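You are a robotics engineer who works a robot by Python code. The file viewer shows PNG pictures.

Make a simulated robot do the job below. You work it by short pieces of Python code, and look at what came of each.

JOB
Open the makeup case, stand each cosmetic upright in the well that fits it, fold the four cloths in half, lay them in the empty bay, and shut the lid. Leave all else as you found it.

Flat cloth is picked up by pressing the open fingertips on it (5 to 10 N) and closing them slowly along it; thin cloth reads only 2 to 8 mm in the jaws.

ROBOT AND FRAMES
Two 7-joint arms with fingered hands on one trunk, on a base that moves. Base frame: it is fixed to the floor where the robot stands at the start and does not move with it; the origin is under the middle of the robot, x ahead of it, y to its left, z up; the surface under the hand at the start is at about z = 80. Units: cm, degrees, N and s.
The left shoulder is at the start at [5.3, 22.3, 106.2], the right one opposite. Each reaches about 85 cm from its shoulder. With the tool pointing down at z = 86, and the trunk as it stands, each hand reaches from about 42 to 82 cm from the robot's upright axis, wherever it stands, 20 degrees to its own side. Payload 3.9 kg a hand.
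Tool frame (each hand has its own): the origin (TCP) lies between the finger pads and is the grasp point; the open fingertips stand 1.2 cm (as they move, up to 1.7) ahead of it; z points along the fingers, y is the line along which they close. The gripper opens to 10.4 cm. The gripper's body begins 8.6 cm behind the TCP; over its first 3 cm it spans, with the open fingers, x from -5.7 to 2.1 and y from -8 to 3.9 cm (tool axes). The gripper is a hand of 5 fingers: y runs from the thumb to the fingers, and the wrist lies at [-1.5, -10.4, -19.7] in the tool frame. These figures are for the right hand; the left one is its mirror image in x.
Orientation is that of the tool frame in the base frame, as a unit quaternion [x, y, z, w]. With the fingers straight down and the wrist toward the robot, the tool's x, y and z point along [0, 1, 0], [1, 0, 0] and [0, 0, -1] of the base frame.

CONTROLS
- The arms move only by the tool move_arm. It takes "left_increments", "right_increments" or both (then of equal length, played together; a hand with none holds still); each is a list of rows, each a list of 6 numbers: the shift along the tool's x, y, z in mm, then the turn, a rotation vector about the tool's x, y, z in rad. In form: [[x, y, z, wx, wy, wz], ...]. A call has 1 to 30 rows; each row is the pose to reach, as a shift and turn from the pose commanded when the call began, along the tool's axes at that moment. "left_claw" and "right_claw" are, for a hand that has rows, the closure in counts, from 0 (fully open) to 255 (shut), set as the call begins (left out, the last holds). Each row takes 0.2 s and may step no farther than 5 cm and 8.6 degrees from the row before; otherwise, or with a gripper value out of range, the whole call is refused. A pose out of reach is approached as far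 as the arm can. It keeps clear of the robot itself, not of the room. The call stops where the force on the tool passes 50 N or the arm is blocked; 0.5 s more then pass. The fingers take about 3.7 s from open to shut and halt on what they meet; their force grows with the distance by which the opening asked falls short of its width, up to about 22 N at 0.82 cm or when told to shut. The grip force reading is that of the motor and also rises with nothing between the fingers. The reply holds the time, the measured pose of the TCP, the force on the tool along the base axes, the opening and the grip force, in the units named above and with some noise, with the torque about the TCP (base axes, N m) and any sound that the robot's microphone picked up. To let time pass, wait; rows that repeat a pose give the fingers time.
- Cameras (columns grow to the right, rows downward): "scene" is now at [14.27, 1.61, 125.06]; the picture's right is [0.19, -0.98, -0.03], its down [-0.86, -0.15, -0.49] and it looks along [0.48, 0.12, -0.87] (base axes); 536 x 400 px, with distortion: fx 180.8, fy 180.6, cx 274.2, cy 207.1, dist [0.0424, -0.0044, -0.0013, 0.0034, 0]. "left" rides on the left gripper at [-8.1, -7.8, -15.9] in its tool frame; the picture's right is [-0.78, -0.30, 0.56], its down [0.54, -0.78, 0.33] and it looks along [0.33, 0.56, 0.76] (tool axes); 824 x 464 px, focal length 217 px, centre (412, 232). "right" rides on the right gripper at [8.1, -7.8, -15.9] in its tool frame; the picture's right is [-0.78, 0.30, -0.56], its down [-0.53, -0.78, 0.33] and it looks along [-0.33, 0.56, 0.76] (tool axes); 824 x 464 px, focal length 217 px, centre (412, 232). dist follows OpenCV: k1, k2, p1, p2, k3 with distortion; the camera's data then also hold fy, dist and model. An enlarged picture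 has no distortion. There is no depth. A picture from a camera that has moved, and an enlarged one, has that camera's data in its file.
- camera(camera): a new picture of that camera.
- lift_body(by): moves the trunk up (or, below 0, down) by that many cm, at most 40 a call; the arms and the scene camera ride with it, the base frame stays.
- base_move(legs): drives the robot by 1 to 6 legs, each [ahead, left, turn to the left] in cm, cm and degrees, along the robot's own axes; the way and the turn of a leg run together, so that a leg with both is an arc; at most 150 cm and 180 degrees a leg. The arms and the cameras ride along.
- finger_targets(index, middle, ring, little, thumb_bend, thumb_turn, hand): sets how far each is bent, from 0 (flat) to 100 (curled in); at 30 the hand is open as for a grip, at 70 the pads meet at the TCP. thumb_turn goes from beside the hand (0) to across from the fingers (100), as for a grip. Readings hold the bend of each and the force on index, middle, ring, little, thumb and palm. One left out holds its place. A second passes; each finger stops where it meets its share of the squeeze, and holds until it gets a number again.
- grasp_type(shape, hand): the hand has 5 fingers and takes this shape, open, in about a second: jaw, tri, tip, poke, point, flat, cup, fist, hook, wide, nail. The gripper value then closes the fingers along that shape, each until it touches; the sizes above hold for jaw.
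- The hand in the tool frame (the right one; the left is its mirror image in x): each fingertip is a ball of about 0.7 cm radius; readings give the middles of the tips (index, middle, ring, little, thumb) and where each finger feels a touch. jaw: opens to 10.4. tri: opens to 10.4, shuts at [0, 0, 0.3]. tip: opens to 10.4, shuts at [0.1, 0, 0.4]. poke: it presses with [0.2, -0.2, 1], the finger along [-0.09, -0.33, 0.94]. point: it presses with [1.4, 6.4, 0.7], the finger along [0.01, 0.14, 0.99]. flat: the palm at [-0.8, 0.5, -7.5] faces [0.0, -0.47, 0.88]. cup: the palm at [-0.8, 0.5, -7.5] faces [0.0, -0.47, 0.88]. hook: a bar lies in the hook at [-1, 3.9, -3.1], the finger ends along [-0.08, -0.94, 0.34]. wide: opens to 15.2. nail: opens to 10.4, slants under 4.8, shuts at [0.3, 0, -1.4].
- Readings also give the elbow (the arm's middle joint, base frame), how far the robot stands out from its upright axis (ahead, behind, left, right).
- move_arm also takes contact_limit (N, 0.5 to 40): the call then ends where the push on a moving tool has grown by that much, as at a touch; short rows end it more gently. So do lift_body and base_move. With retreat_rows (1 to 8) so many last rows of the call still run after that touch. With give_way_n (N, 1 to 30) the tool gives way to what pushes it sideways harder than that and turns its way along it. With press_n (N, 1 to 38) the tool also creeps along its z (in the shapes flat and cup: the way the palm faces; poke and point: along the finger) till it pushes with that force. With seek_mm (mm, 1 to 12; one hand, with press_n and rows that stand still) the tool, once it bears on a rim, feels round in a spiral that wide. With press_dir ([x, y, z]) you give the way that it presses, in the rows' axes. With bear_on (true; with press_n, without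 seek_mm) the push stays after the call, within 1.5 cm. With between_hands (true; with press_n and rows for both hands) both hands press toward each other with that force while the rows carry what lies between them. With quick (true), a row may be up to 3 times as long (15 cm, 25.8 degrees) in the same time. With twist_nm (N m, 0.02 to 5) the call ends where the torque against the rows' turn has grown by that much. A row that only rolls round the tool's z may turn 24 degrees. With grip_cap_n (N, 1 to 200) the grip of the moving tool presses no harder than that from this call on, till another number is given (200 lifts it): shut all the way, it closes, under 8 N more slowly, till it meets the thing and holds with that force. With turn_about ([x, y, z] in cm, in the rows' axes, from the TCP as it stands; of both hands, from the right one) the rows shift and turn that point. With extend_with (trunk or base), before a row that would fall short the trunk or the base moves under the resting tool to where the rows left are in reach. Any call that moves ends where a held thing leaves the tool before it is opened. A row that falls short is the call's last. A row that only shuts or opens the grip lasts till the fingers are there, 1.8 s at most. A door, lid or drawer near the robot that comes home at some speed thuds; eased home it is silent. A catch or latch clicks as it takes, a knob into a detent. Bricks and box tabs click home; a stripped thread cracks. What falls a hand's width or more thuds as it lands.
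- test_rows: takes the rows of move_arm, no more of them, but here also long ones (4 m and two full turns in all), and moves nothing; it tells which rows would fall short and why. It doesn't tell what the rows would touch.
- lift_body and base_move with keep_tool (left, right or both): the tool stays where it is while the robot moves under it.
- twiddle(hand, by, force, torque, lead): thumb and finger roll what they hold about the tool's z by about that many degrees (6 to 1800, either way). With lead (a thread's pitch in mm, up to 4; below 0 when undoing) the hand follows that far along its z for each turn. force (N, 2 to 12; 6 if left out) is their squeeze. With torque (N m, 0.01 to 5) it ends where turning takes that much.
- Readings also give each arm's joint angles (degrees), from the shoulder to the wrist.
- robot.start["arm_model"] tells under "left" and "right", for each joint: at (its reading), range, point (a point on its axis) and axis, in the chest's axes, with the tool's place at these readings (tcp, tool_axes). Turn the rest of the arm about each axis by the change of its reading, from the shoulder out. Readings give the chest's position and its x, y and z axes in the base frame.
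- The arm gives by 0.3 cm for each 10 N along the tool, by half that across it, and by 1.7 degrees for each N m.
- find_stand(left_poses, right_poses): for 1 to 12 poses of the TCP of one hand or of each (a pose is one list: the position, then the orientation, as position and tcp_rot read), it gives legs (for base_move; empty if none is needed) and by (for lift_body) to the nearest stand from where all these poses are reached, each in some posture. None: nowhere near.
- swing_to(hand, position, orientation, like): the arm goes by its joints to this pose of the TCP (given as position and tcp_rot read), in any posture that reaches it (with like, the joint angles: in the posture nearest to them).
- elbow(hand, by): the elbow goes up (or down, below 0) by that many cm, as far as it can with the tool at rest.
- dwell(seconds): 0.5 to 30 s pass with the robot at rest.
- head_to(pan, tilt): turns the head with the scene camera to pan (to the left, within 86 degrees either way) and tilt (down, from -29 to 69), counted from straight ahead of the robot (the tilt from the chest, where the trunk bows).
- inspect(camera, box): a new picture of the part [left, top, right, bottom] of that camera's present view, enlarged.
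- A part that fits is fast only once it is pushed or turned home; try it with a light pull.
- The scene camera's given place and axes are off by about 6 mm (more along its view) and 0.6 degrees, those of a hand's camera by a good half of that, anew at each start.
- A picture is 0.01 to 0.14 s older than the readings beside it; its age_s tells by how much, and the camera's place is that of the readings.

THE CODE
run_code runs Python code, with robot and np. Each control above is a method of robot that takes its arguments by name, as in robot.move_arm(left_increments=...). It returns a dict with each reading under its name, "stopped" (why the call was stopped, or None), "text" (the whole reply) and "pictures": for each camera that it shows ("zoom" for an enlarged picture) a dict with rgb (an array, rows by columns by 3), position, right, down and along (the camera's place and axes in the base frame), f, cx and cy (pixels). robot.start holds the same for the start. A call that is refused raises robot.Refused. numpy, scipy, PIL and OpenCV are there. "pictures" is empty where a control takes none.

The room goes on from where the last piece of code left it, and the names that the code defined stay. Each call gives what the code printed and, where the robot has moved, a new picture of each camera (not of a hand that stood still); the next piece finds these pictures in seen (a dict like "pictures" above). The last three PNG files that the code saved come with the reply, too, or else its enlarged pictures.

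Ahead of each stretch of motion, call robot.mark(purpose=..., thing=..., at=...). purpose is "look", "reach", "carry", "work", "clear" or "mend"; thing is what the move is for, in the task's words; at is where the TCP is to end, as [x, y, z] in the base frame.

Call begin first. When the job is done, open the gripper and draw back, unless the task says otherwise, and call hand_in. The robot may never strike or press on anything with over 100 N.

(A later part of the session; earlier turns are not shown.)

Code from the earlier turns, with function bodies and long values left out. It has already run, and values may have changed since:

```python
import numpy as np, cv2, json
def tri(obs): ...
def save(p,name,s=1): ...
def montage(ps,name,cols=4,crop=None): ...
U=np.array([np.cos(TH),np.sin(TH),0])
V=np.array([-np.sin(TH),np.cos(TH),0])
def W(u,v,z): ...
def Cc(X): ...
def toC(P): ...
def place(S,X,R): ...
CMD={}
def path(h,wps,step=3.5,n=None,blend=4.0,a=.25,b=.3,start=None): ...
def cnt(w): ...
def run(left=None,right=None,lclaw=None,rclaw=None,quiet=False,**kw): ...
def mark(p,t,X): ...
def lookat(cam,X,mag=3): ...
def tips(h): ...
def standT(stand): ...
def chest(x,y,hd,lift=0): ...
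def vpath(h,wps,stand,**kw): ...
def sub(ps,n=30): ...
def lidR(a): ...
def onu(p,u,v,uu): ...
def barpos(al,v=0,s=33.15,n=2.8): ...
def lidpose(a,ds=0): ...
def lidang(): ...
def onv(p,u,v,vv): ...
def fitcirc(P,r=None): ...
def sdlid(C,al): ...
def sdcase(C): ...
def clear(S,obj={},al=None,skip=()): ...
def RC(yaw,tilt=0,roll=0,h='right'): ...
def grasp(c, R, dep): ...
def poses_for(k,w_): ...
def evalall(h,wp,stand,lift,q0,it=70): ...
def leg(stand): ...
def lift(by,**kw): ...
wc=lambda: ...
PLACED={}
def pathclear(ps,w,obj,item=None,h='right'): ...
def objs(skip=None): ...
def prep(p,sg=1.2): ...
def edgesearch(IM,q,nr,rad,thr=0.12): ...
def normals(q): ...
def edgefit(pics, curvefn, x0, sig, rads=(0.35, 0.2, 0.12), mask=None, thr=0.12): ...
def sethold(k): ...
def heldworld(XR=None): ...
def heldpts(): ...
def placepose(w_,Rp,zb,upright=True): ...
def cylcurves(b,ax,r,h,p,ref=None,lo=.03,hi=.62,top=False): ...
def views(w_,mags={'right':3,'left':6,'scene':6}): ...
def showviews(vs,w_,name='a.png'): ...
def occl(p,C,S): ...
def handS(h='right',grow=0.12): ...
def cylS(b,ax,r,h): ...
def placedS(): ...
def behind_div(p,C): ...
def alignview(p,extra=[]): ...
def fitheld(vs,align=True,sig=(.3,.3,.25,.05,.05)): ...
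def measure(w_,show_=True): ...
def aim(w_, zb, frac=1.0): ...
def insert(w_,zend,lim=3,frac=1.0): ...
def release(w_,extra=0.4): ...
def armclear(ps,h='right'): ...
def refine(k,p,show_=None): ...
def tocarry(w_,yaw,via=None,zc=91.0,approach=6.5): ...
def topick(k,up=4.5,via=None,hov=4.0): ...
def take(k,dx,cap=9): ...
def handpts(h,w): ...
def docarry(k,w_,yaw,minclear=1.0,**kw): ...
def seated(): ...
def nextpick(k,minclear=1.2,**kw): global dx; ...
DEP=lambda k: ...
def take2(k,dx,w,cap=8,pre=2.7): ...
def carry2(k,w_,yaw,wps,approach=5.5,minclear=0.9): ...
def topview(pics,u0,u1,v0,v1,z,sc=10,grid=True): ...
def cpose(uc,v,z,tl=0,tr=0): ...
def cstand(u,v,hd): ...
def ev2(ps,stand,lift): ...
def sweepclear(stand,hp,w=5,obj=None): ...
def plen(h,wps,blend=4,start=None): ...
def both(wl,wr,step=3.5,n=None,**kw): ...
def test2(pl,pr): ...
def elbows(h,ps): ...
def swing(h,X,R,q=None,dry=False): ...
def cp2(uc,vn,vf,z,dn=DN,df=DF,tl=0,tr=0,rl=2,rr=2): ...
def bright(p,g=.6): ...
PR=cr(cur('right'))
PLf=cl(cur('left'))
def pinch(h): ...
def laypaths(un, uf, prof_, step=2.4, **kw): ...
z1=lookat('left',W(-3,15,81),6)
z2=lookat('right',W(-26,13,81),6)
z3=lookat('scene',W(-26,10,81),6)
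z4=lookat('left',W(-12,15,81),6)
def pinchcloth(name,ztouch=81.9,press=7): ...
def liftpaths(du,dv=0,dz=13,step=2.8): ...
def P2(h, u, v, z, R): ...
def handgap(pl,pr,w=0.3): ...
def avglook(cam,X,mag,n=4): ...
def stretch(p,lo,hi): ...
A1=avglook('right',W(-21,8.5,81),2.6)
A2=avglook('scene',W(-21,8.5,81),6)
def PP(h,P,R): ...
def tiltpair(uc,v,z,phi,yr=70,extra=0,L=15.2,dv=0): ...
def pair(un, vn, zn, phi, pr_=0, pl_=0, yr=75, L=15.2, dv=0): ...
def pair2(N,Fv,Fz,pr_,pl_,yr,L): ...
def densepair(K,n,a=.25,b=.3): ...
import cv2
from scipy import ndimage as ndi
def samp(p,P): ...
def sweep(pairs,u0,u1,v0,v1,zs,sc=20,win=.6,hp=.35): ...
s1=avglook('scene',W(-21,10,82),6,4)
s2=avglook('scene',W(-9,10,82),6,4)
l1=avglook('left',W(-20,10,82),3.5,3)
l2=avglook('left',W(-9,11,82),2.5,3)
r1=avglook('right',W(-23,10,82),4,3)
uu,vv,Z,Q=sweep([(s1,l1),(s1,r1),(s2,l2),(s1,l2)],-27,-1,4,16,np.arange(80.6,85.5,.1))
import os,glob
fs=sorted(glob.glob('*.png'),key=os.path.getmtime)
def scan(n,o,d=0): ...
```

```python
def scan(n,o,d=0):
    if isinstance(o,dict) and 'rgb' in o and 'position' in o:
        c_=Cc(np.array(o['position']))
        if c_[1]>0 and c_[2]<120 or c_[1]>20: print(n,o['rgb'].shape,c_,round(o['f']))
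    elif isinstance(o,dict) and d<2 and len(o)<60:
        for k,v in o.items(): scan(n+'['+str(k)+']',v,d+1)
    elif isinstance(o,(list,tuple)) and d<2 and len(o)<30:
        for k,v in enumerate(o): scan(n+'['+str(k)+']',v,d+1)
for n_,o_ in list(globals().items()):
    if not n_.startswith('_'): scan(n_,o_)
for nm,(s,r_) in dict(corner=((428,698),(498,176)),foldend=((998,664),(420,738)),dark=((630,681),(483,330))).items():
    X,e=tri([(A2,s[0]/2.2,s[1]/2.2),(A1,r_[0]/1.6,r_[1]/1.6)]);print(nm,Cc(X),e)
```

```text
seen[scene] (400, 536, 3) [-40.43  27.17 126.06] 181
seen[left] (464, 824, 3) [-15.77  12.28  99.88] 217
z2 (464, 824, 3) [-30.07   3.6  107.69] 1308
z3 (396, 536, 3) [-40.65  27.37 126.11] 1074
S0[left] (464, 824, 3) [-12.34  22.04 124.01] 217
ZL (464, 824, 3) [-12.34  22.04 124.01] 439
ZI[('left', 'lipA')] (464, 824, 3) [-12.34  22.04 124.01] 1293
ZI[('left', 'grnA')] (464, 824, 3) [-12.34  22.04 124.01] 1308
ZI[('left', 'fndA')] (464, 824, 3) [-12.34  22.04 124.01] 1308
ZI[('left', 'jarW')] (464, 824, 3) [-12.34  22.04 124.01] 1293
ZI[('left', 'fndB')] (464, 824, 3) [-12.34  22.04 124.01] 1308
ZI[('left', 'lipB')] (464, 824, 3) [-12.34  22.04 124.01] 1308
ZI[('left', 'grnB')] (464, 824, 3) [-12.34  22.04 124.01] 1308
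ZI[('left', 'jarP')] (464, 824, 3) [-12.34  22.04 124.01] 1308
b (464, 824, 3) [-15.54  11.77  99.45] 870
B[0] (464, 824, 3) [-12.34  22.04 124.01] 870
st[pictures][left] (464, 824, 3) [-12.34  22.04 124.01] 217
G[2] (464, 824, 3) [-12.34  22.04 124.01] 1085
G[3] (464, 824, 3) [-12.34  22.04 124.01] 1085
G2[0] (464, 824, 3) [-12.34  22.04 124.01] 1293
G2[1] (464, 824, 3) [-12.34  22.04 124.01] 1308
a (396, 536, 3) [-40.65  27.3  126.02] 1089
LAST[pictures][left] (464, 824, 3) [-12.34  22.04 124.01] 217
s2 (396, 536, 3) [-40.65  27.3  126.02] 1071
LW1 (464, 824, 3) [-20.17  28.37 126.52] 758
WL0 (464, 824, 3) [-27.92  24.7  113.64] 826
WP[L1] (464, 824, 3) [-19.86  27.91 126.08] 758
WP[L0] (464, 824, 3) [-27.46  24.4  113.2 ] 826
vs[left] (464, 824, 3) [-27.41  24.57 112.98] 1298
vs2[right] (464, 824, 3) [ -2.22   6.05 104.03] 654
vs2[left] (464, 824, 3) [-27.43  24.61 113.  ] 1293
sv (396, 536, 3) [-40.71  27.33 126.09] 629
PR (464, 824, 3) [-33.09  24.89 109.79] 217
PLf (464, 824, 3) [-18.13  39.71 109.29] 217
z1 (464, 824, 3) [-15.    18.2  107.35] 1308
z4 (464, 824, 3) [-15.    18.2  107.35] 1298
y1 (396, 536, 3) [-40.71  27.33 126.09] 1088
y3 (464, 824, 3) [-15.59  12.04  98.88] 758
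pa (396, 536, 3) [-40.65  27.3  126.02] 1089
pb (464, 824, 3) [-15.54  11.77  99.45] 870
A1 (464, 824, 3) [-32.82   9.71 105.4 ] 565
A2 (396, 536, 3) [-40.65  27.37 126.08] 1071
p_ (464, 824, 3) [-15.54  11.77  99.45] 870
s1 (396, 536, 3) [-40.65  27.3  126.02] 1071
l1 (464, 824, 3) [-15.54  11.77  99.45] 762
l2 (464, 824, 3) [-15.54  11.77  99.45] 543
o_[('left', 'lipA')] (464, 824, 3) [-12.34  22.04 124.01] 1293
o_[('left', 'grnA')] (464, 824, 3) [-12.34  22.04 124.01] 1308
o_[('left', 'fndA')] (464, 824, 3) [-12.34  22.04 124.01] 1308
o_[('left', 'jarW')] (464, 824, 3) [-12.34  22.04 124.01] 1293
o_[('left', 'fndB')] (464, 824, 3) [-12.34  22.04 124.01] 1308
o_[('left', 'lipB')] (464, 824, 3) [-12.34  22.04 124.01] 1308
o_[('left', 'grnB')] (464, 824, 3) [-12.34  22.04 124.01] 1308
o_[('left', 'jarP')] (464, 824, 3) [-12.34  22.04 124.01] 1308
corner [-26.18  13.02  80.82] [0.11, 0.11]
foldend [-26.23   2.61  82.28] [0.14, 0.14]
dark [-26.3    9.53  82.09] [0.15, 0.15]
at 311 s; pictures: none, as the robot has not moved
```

```python
save(bright(z2,.55),'a.png',1.5);save(bright(z3,.55),'b.png',2)
montage([bright(z1,.55),bright(z4,.55),bright(PR,.7),bright(PLf,.7)],'c.png',2)
```

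```text
at 311 s; pictures: a.png, b.png, c.png
```

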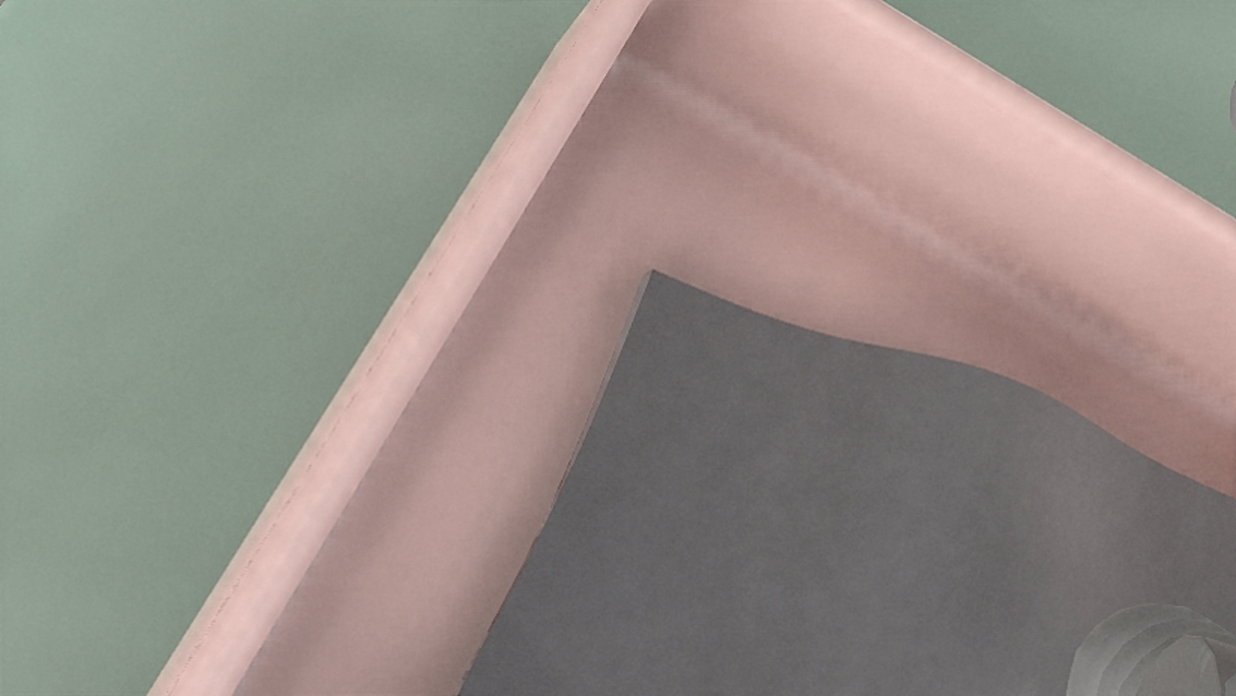

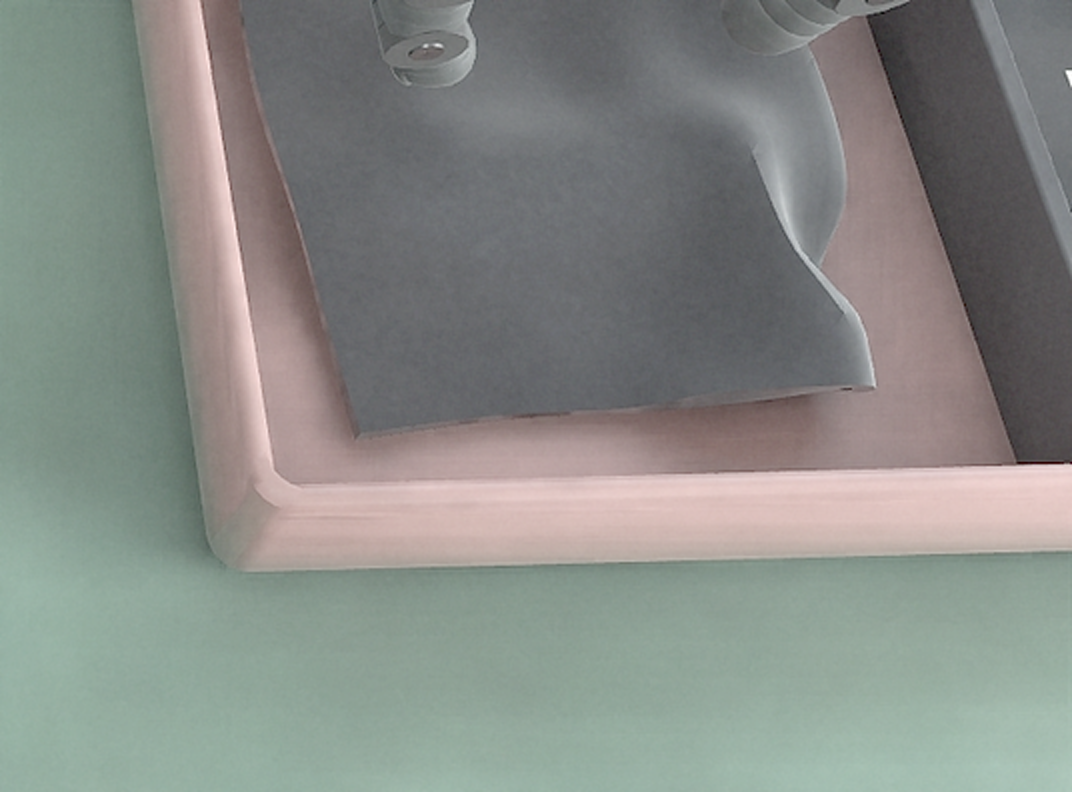

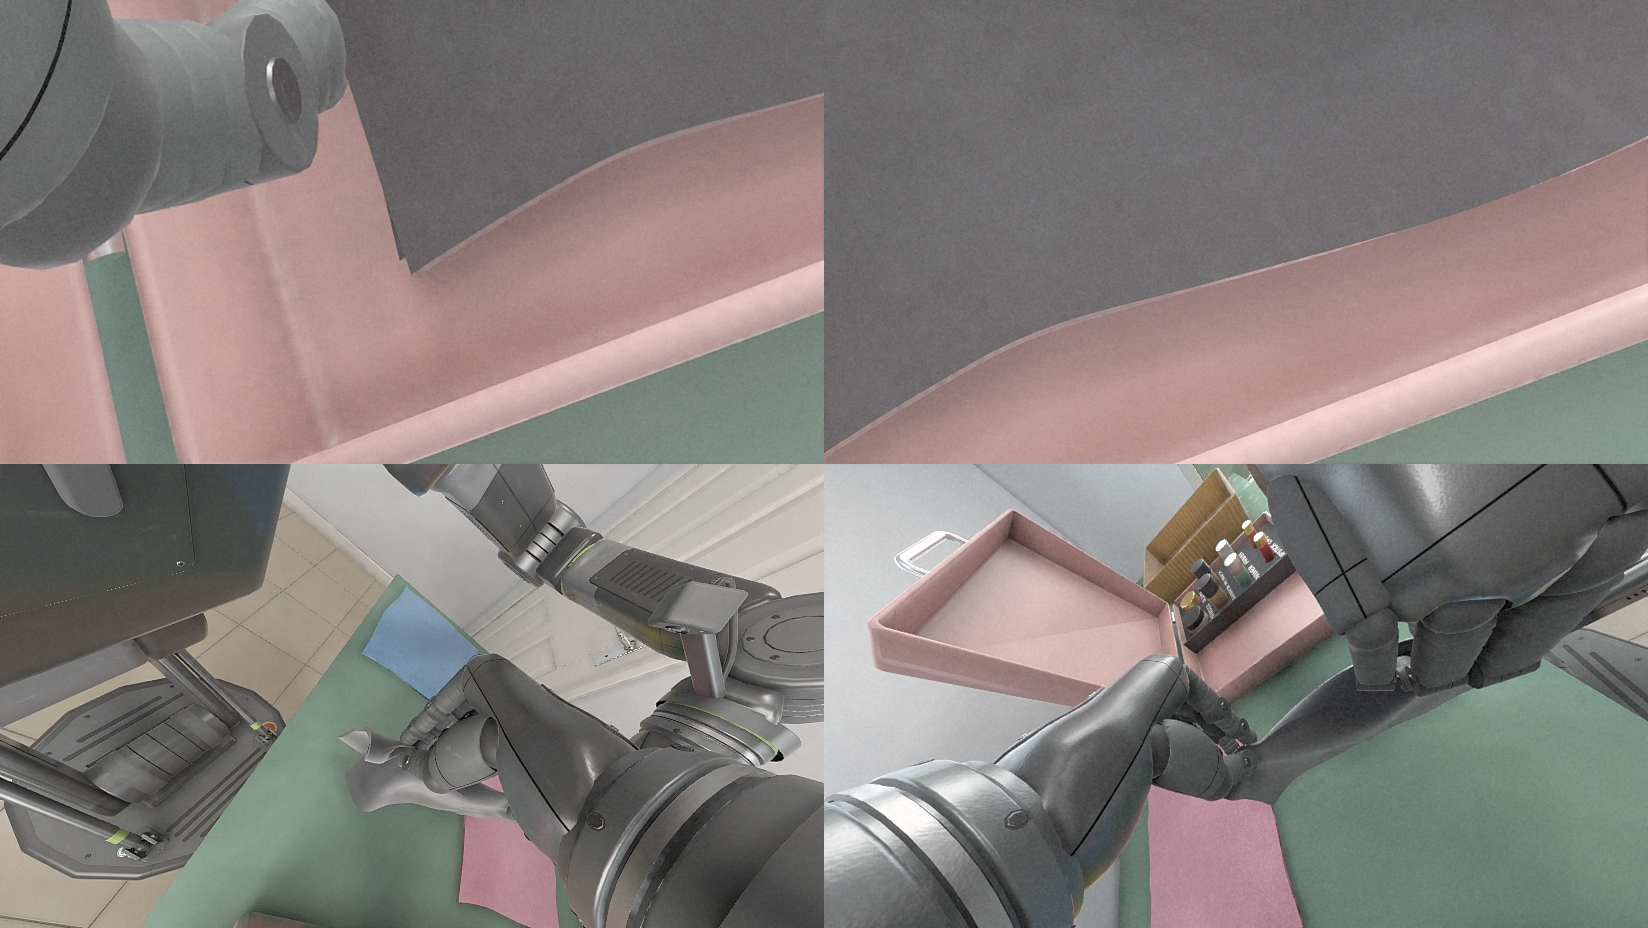

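```python
Xl,Rl0=CMD['left'];Xr,Rr0=CMD['right']
pl=path('left',[(Xl+[0,0,1.3]+.8*V,Rl0)],n=3,a=.5,b=0);pr=path('right',[(Xr+[0,0,1.0]-.1*V,Rr0)],n=3,a=.5,b=0)
print(pathclear(pl,1.5,PLACED,h='left'),pathclear(pr,1.5,PLACED,h='right'))
mark('clear','pink cloth',Xr+[0,0,9]+3*V)
run(left=pl,right=pr,lclaw=cnt(1.6),rclaw=cnt(1.6))
pl,pr=both([(Xl+[0,0,4]+1.6*V,Rl0),(Xl+[0,0,10]+5*V,Rl0)],[(Xr+[0,0,4]+.3*V,Rr0),(Xr+[0,0,10]+4*V,Rr0)],step=2.6,a=.2)
print(pathclear(pl,3,PLACED,h='left'),pathclear(pr,3,PLACED,h='right'))
run(left=pl,right=pr,lclaw=cnt(4.4),rclaw=cnt(4.4))
pa=lookat('scene',W(-14,10,82),4.5); pb=lookat('left',W(-12,11,82),2.2); pc=lookat('right',W(-23,9,82),4)
save(bright(pa,.8),'a.png',2);save(bright(pb,.8),'b.png',1.3);save(bright(pc,.7),'c.png',1.3)
```

```text
((0.3, 'case'), 0, 3) ((2.8, 'table'), 0, 3)
t 311.9 stopped: None | base [3.66, 37.07, -17.5] chest [4.34, 36.33, 107.62]
  left uvz [-7.78  4.48 85.64] err [-0.01 -0.06 -0.25] 0.3deg F [-0.2, 0.0, 0.1] M [0.01, -0.02, 0.0] w 1.6 g 0.1 ff [0.0, 0.0, 0.0, 0.0, 0.1, 0.1]
     q [85.5, 7.6, -75.7, 79.5, 82.3, -61.2, -11.3] elbow [-13.  45. 100.]
  right uvz [-22.61   5.69  85.1 ] err [ 0.06 -0.15 -0.36] 0.5deg F [-0.2, -0.2, 1.5] M [-0.09, -0.03, -0.02] w 1.63 g 0.1 ff [0.0, 0.1, 0.1, 0.0, 0.1, 0.0]
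     q [90.1, 64.5, -85.7, 122.0, 112.5, -60.4, -39.7] elbow [-45. -25. 105.]
   * left joints allow a turn about the tool's z of : [70.0, -110.0]
   * right joints allow a turn about the tool's z of : [60.0, -110.0]
((2.4, 'case'), 0, 5) ((3.2, 'case'), 0, 5)
t 313.5 stopped: None | base [3.66, 37.07, -17.5] chest [4.33, 36.36, 107.67]
  left uvz [-7.81  8.71 94.34] err [-0.03 -0.02 -0.25] 0.3deg F [-0.3, 0.0, 0.1] M [0.0, -0.03, 0.01] w 4.22 g 0.1 ff [0.0, 0.1, 0.0, 0.1, 0.0, 0.0]
     q [92.8, 13.7, -70.6, 86.3, 88.9, -68.9, -8.6] elbow [-12.  48. 105.]
  right uvz [-22.64   9.71  94.09] err [ 0.02 -0.23 -0.37] 0.4deg F [0.1, -0.4, 1.1] M [-0.04, 0.01, 0.0] w 4.18 g 0.1 ff [0.0, 0.1, 0.0, 0.1, 0.1, 0.0]
     q [99.8, 58.1, -79.1, 123.4, 117.9, -66.6, -26.2] elbow [-41. -24. 108.]
   * left joints allow a turn about the tool's z of : [80.0, -110.0]
   * right joints allow a turn about the tool's z of : [220.0, -110.0]
at 313 s; pictures: scene, right, left, a.png, b.png, c.png
```

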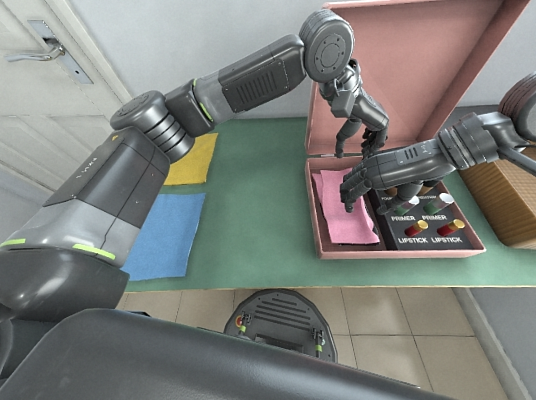

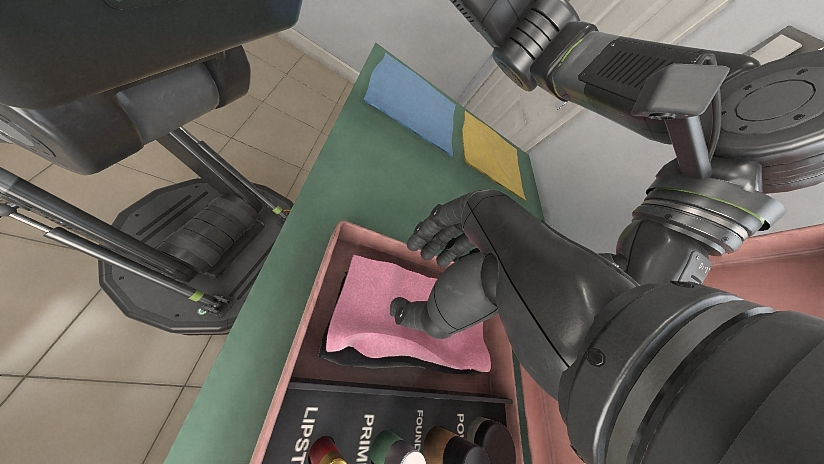

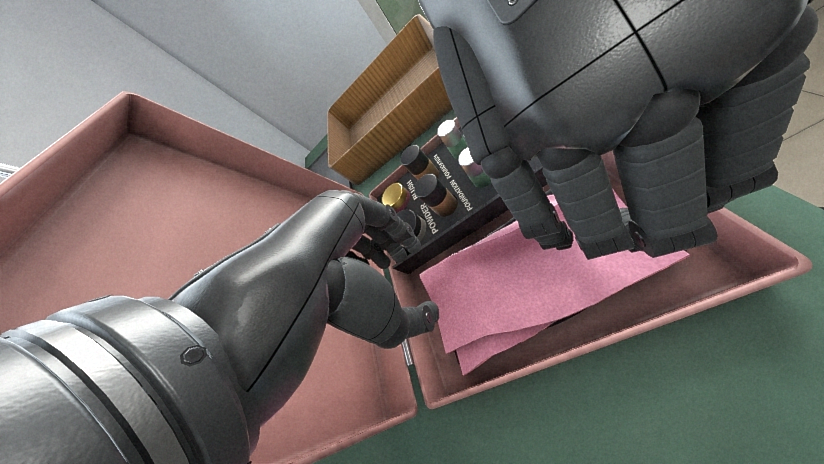

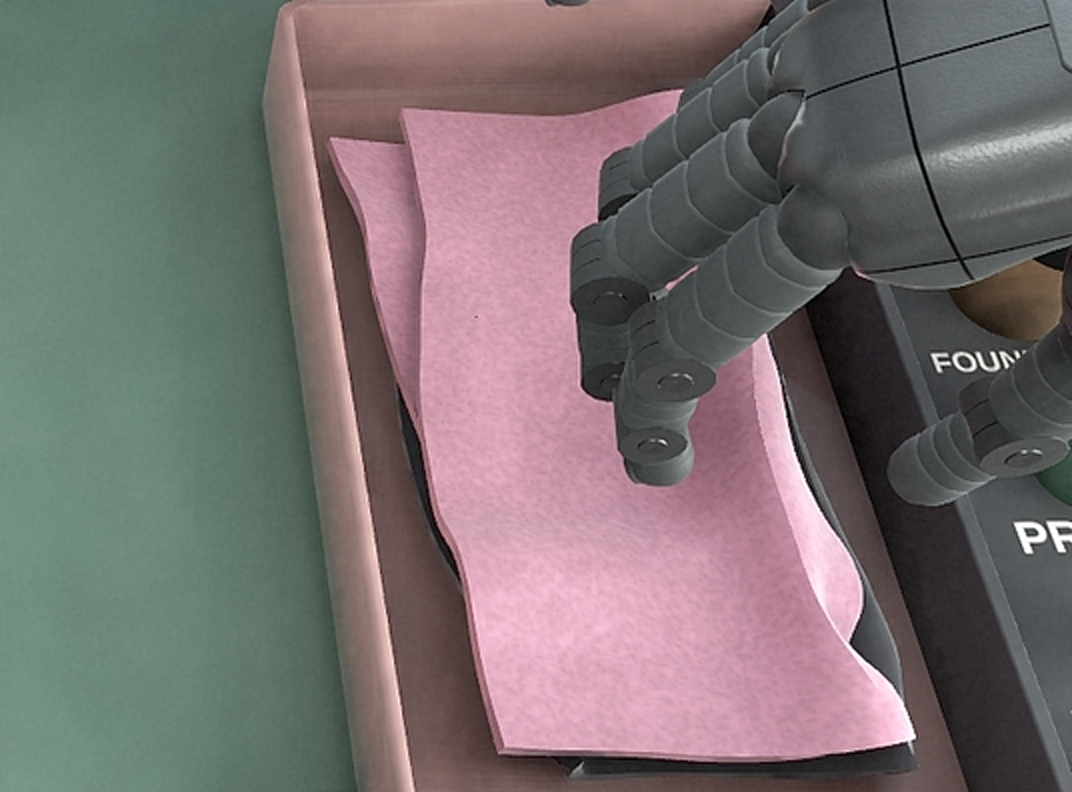

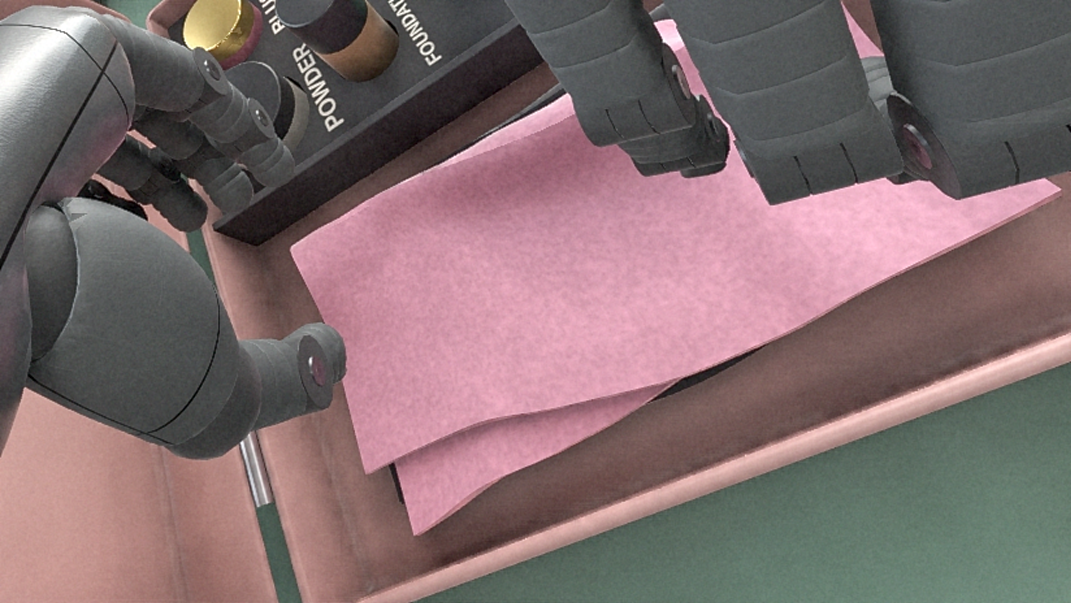

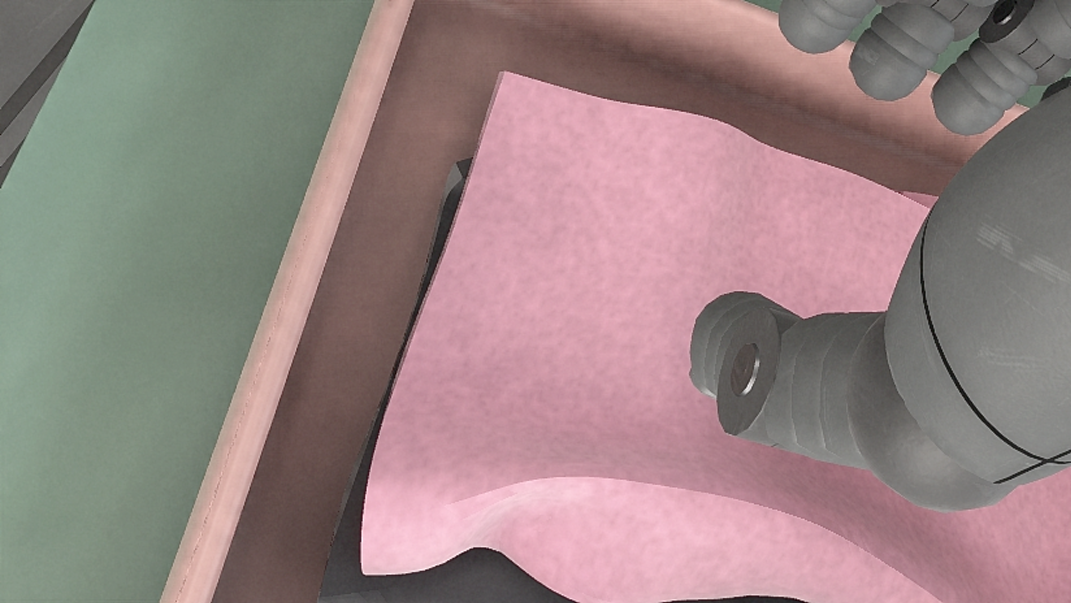

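```python
def T(*obs):
    X,e=tri([(p,x/s,y/s) for p,x,y,s in obs]);return Cc(X),e
print('top far',T((pa,403,109,2),(pb,366,472,1.3)))
print('low far',T((pa,330,138,2),(pb,417,534,1.3)))
print('top near',T((pa,503,747,2),(pc,503,72,1.3)),T((pb,1060,189,1.3),(pc,503,72,1.3)))
print('fold near',T((pa,914,738,2),(pc,363,574,1.3)))
print('fold far',T((pa,682,90,2),(pb,291,250,1.3)))
print('black curl',T((pa,573,778,2),(pc,456,163,1.3)))
# free edge of the top layer, by crossing the two outlines
def edge3d(p1,c1,s1,p2,c2,s2):
    c2=np.array(c2,float);t=np.linspace(0,len(c2)-1,300);C2=np.c_[np.interp(t,range(len(c2)),c2[:,0]),np.interp(t,range(len(c2)),c2[:,1])]
    for x,y in c1:
        best=min((tri([(p1,x/s1,y/s1),(p2,a_/s2,b_/s2)]) for a_,b_ in C2),key=lambda o:o[1][0]);print(Cc(best[0]),best[1])
edge3d(pa,[(412,170),(426,240),(421,320),(421,410),(430,470),(442,513),(464,555),(470,620),(486,690)],2,pb,[(366,472),(420,443),(480,420),(560,406),(620,394),(670,381),(720,361),(790,331),(850,297),(950,246),(1060,189)],1.3)
```

```text
top far (array([-2.62, 13.49, 83.12]), [0.22, 0.22])
low far (array([-3.71, 16.1 , 82.98]), [0.19, 0.19])
top near (array([-25.85,  14.01,  83.3 ]), [0.08, 0.08]) (array([-25.87,  14.25,  83.2 ]), [0.21, 0.21])
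fold near (array([-25.89,   2.91,  83.46]), [0.14, 0.14])
fold far (array([-3.35,  4.08, 84.37]), [0.11, 0.11])
black curl (array([-26.22,  11.84,  82.  ]), [0.21, 0.21])
[-6.15 13.67 83.95] [0.0, 0.0]
[-11.45  14.68  87.13] [0.0, 0.0]
[-13.95  15.09  86.56] [0.0, 0.0]
[-16.09  15.1   84.98] [0.01, 0.01]
[-18.03  15.09  84.8 ] [0.0, 0.0]
[-19.39  14.95  84.71] [0.01, 0.01]
[-21.31  14.89  85.87] [0.0, 0.0]
[-22.75  14.71  84.72] [0.01, 0.01]
[-24.75  14.57  84.58] [0.0, 0.0]
at 313 s; pictures: none, as the robot has not moved
```

```python
gl=(W(-5.7,10.4,86.3),RC(-90,0,2,'left'));gr=(W(-23.6,10.9,85.8),RC(90,0,2,'right'))
for h,g in (('left',gl),('right',gr)):
    print(h,clear(place(handpts(h,3.6),g[0]-[0,0,1.6],g[1]),PLACED))
pl,pr=both([gl],[gr],step=2.4)
print(test2(pl,pr),pathclear(pl,4,PLACED,h='left'),pathclear(pr,4,PLACED,h='right'))
mark('mend','pink cloth',gr[0]-[0,0,1.6])
run(left=pl,right=pr,lclaw=cnt(3.6),rclaw=cnt(3.6))
print(toC(tips('left')),toC(tips('right')))
pa=lookat('scene',W(-14,11,84),4.5); pb=lookat('left',W(-6,11,84),3); pc=lookat('right',W(-24,11,83.5),4)
save(bright(pa,.8),'a.png',2);save(bright(pb,.8),'b.png',1.3);save(bright(pc,.7),'c.png',1.3)
```

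```text
left (0.9, 'case')
right (1.4, 'case')
every row is in reach ((2.1, 'lid'), 4, 5) ((2.0, 'case'), 4, 5)
t 314.9 stopped: None | base [3.66, 37.07, -17.5] chest [4.31, 36.38, 107.77]
  left uvz [-5.75 10.34 86.  ] err [-0.06 -0.06 -0.3 ] 0.4deg F [-0.4, 0.2, 0.3] M [-0.01, -0.05, 0.04] w 3.76 g 0.0 ff [0.1, 0.1, 0.1, 0.0, 0.0, 0.1]
     q [84.0, 16.7, -73.3, 85.6, 84.2, -63.1, -13.8] elbow [-13.  50. 100.]
  right uvz [-23.6   10.78  85.39] err [-0.01 -0.12 -0.41] 0.7deg F [-0.3, -0.1, 1.3] M [-0.1, -0.06, -0.03] w 3.46 g 0.0 ff [0.0, 0.0, 0.0, 0.0, 0.0, 0.1]
     q [88.6, 57.3, -84.2, 125.1, 109.9, -59.9, -41.6] elbow [-41. -24. 104.]
   * left joints allow a turn about the tool's z of : [80.0, -170.0]
   * right joints allow a turn about the tool's z of : [50.0, -170.0]
[[-6.38  7.8  85.69]
 [-4.68  7.84 85.63]
 [-2.98  7.73 86.11]
 [-1.61  7.52 87.24]
 [-5.71 12.9  85.64]] [[-24.17  13.35  85.05]
 [-22.49  13.34  85.04]
 [-20.81  13.32  85.49]
 [-19.38  13.48  86.64]
 [-23.57   8.19  84.9 ]]
at 315 s; pictures: scene, right, left, a.png, b.png, c.png
```

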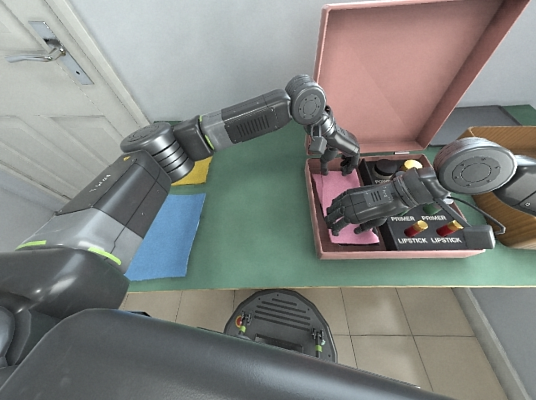

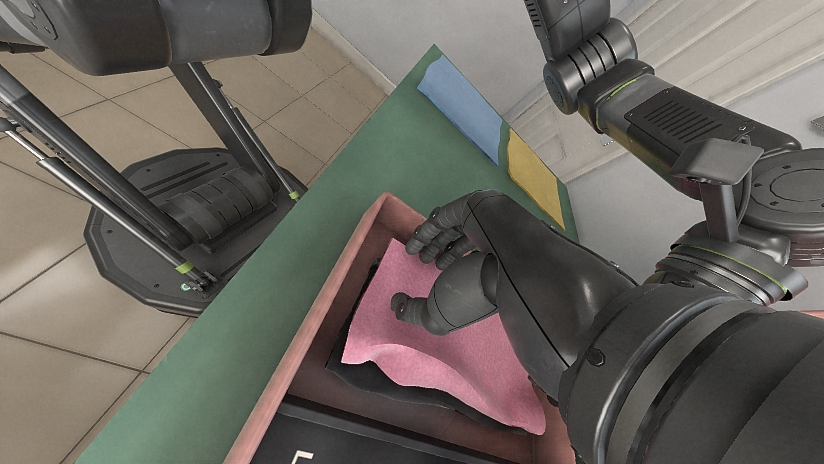

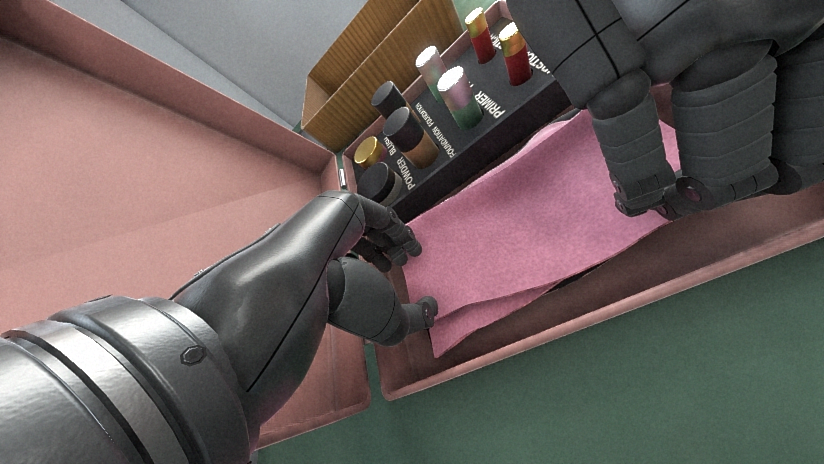

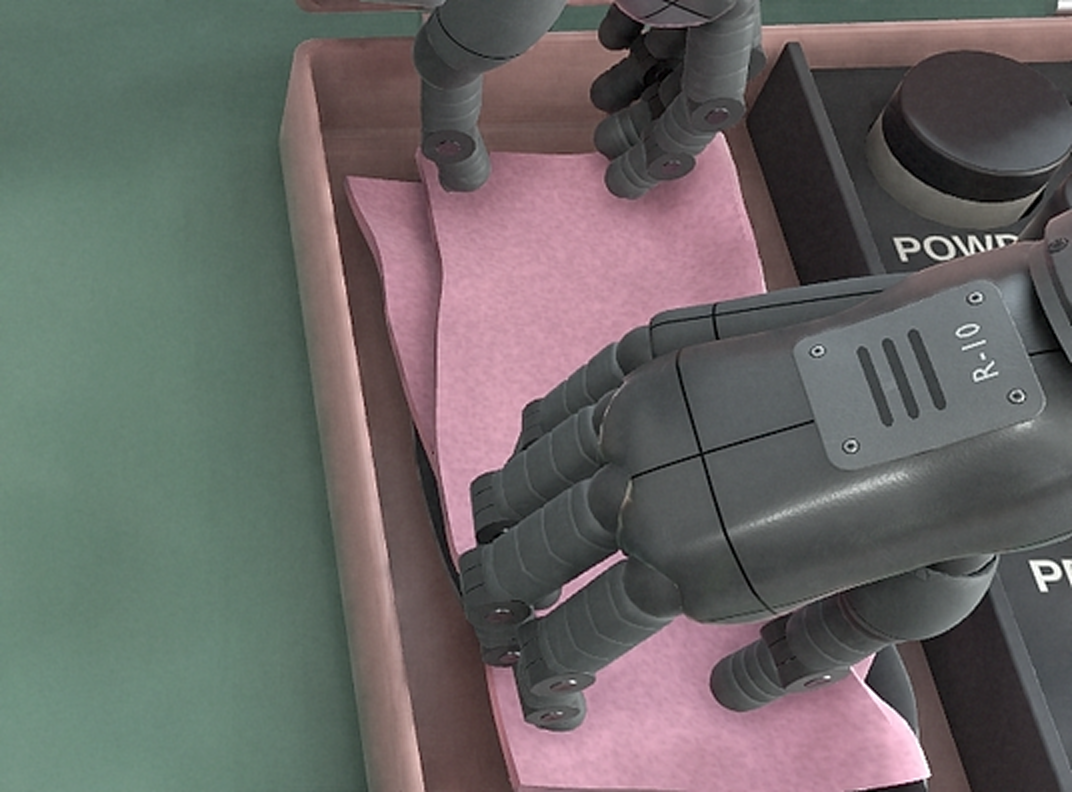

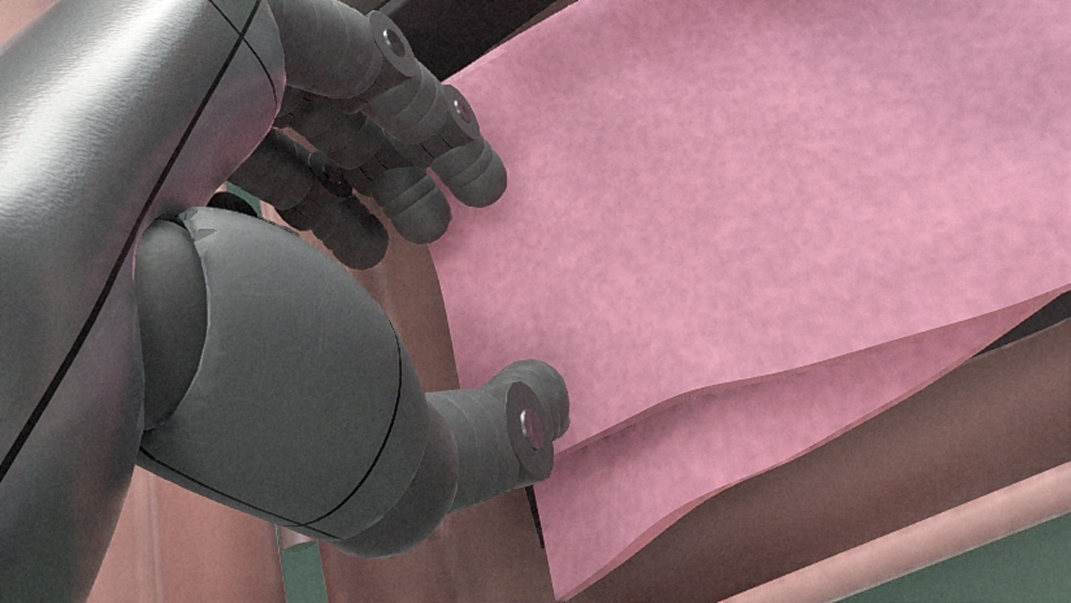

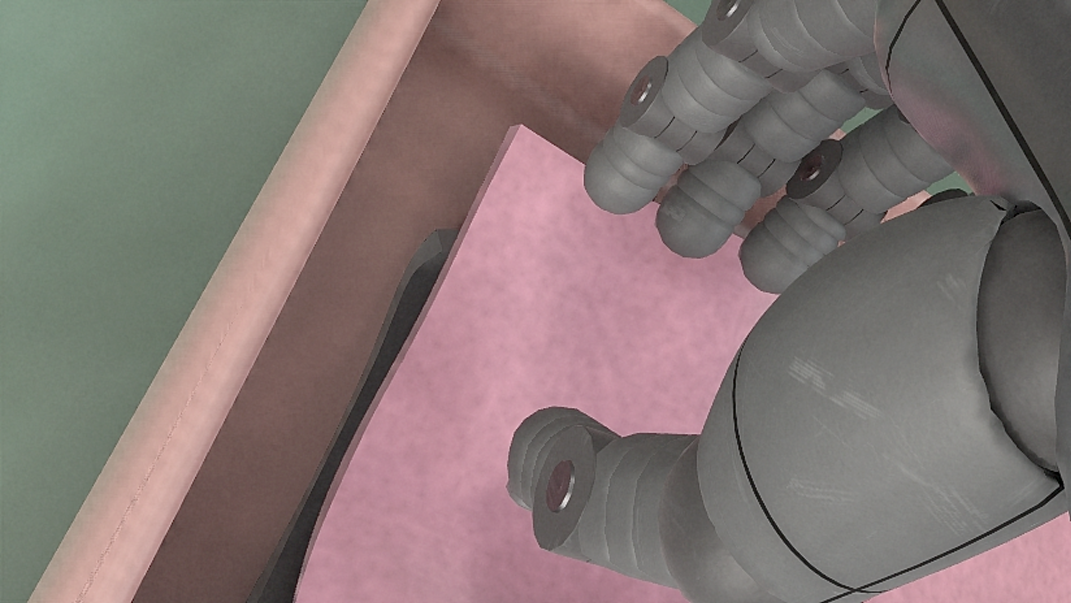

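```python
o={h:[(CMD[h][0]+[0,0,-1.35],CMD[h][1])] for h in('left','right')}
pl,pr=both(o['left'],o['right'],n=3,a=0,b=.4)
run(left=pl,right=pr)
print(toC(tips('left')),toC(tips('right')))
pa=lookat('scene',W(-14,11,84),4.5); pb=lookat('left',W(-6,11,84),3); pc=lookat('right',W(-24,11,83.5),4)
save(bright(pa,.8),'a.png',2);save(bright(pb,.8),'b.png',1.3);save(bright(pc,.7),'c.png',1.3)
```

```text
t 316.0 stopped: None | base [3.66, 37.07, -17.5] chest [4.35, 36.39, 107.65]
  left uvz [-5.77 10.37 84.68] err [-0.07 -0.03 -0.27] 0.4deg F [-0.1, -0.1, 0.5] M [0.05, -0.01, 0.0] w 3.76 g 0.1 ff [0.1, 0.0, 0.1, 0.0, 0.0, 0.0]
     q [83.6, 17.0, -74.8, 85.6, 84.0, -61.5, -14.1] elbow [-13.  50. 100.]
  right uvz [-23.61  10.82  84.09] err [-0.02 -0.08 -0.36] 0.7deg F [0.2, -0.5, 1.1] M [-0.03, 0.02, 0.02] w 3.46 g 0.2 ff [0.0, 0.1, 0.1, 0.1, 0.1, 0.1]
     q [88.8, 57.3, -86.7, 125.0, 109.0, -58.1, -42.5] elbow [-41. -24. 104.]
   * left joints allow a turn about the tool's z of : [80.0, -170.0]
   * right joints allow a turn about the tool's z of : [50.0, -170.0]
[[-6.39  7.83 84.37]
 [-4.69  7.87 84.31]
 [-2.99  7.76 84.79]
 [-1.62  7.55 85.92]
 [-5.72 12.93 84.32]] [[-24.18  13.39  83.75]
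 [-22.5   13.37  83.74]
 [-20.82  13.36  84.19]
 [-19.39  13.51  85.34]
 [-23.59   8.23  83.6 ]]
at 316 s; pictures: scene, right, left, a.png, b.png, c.png
```

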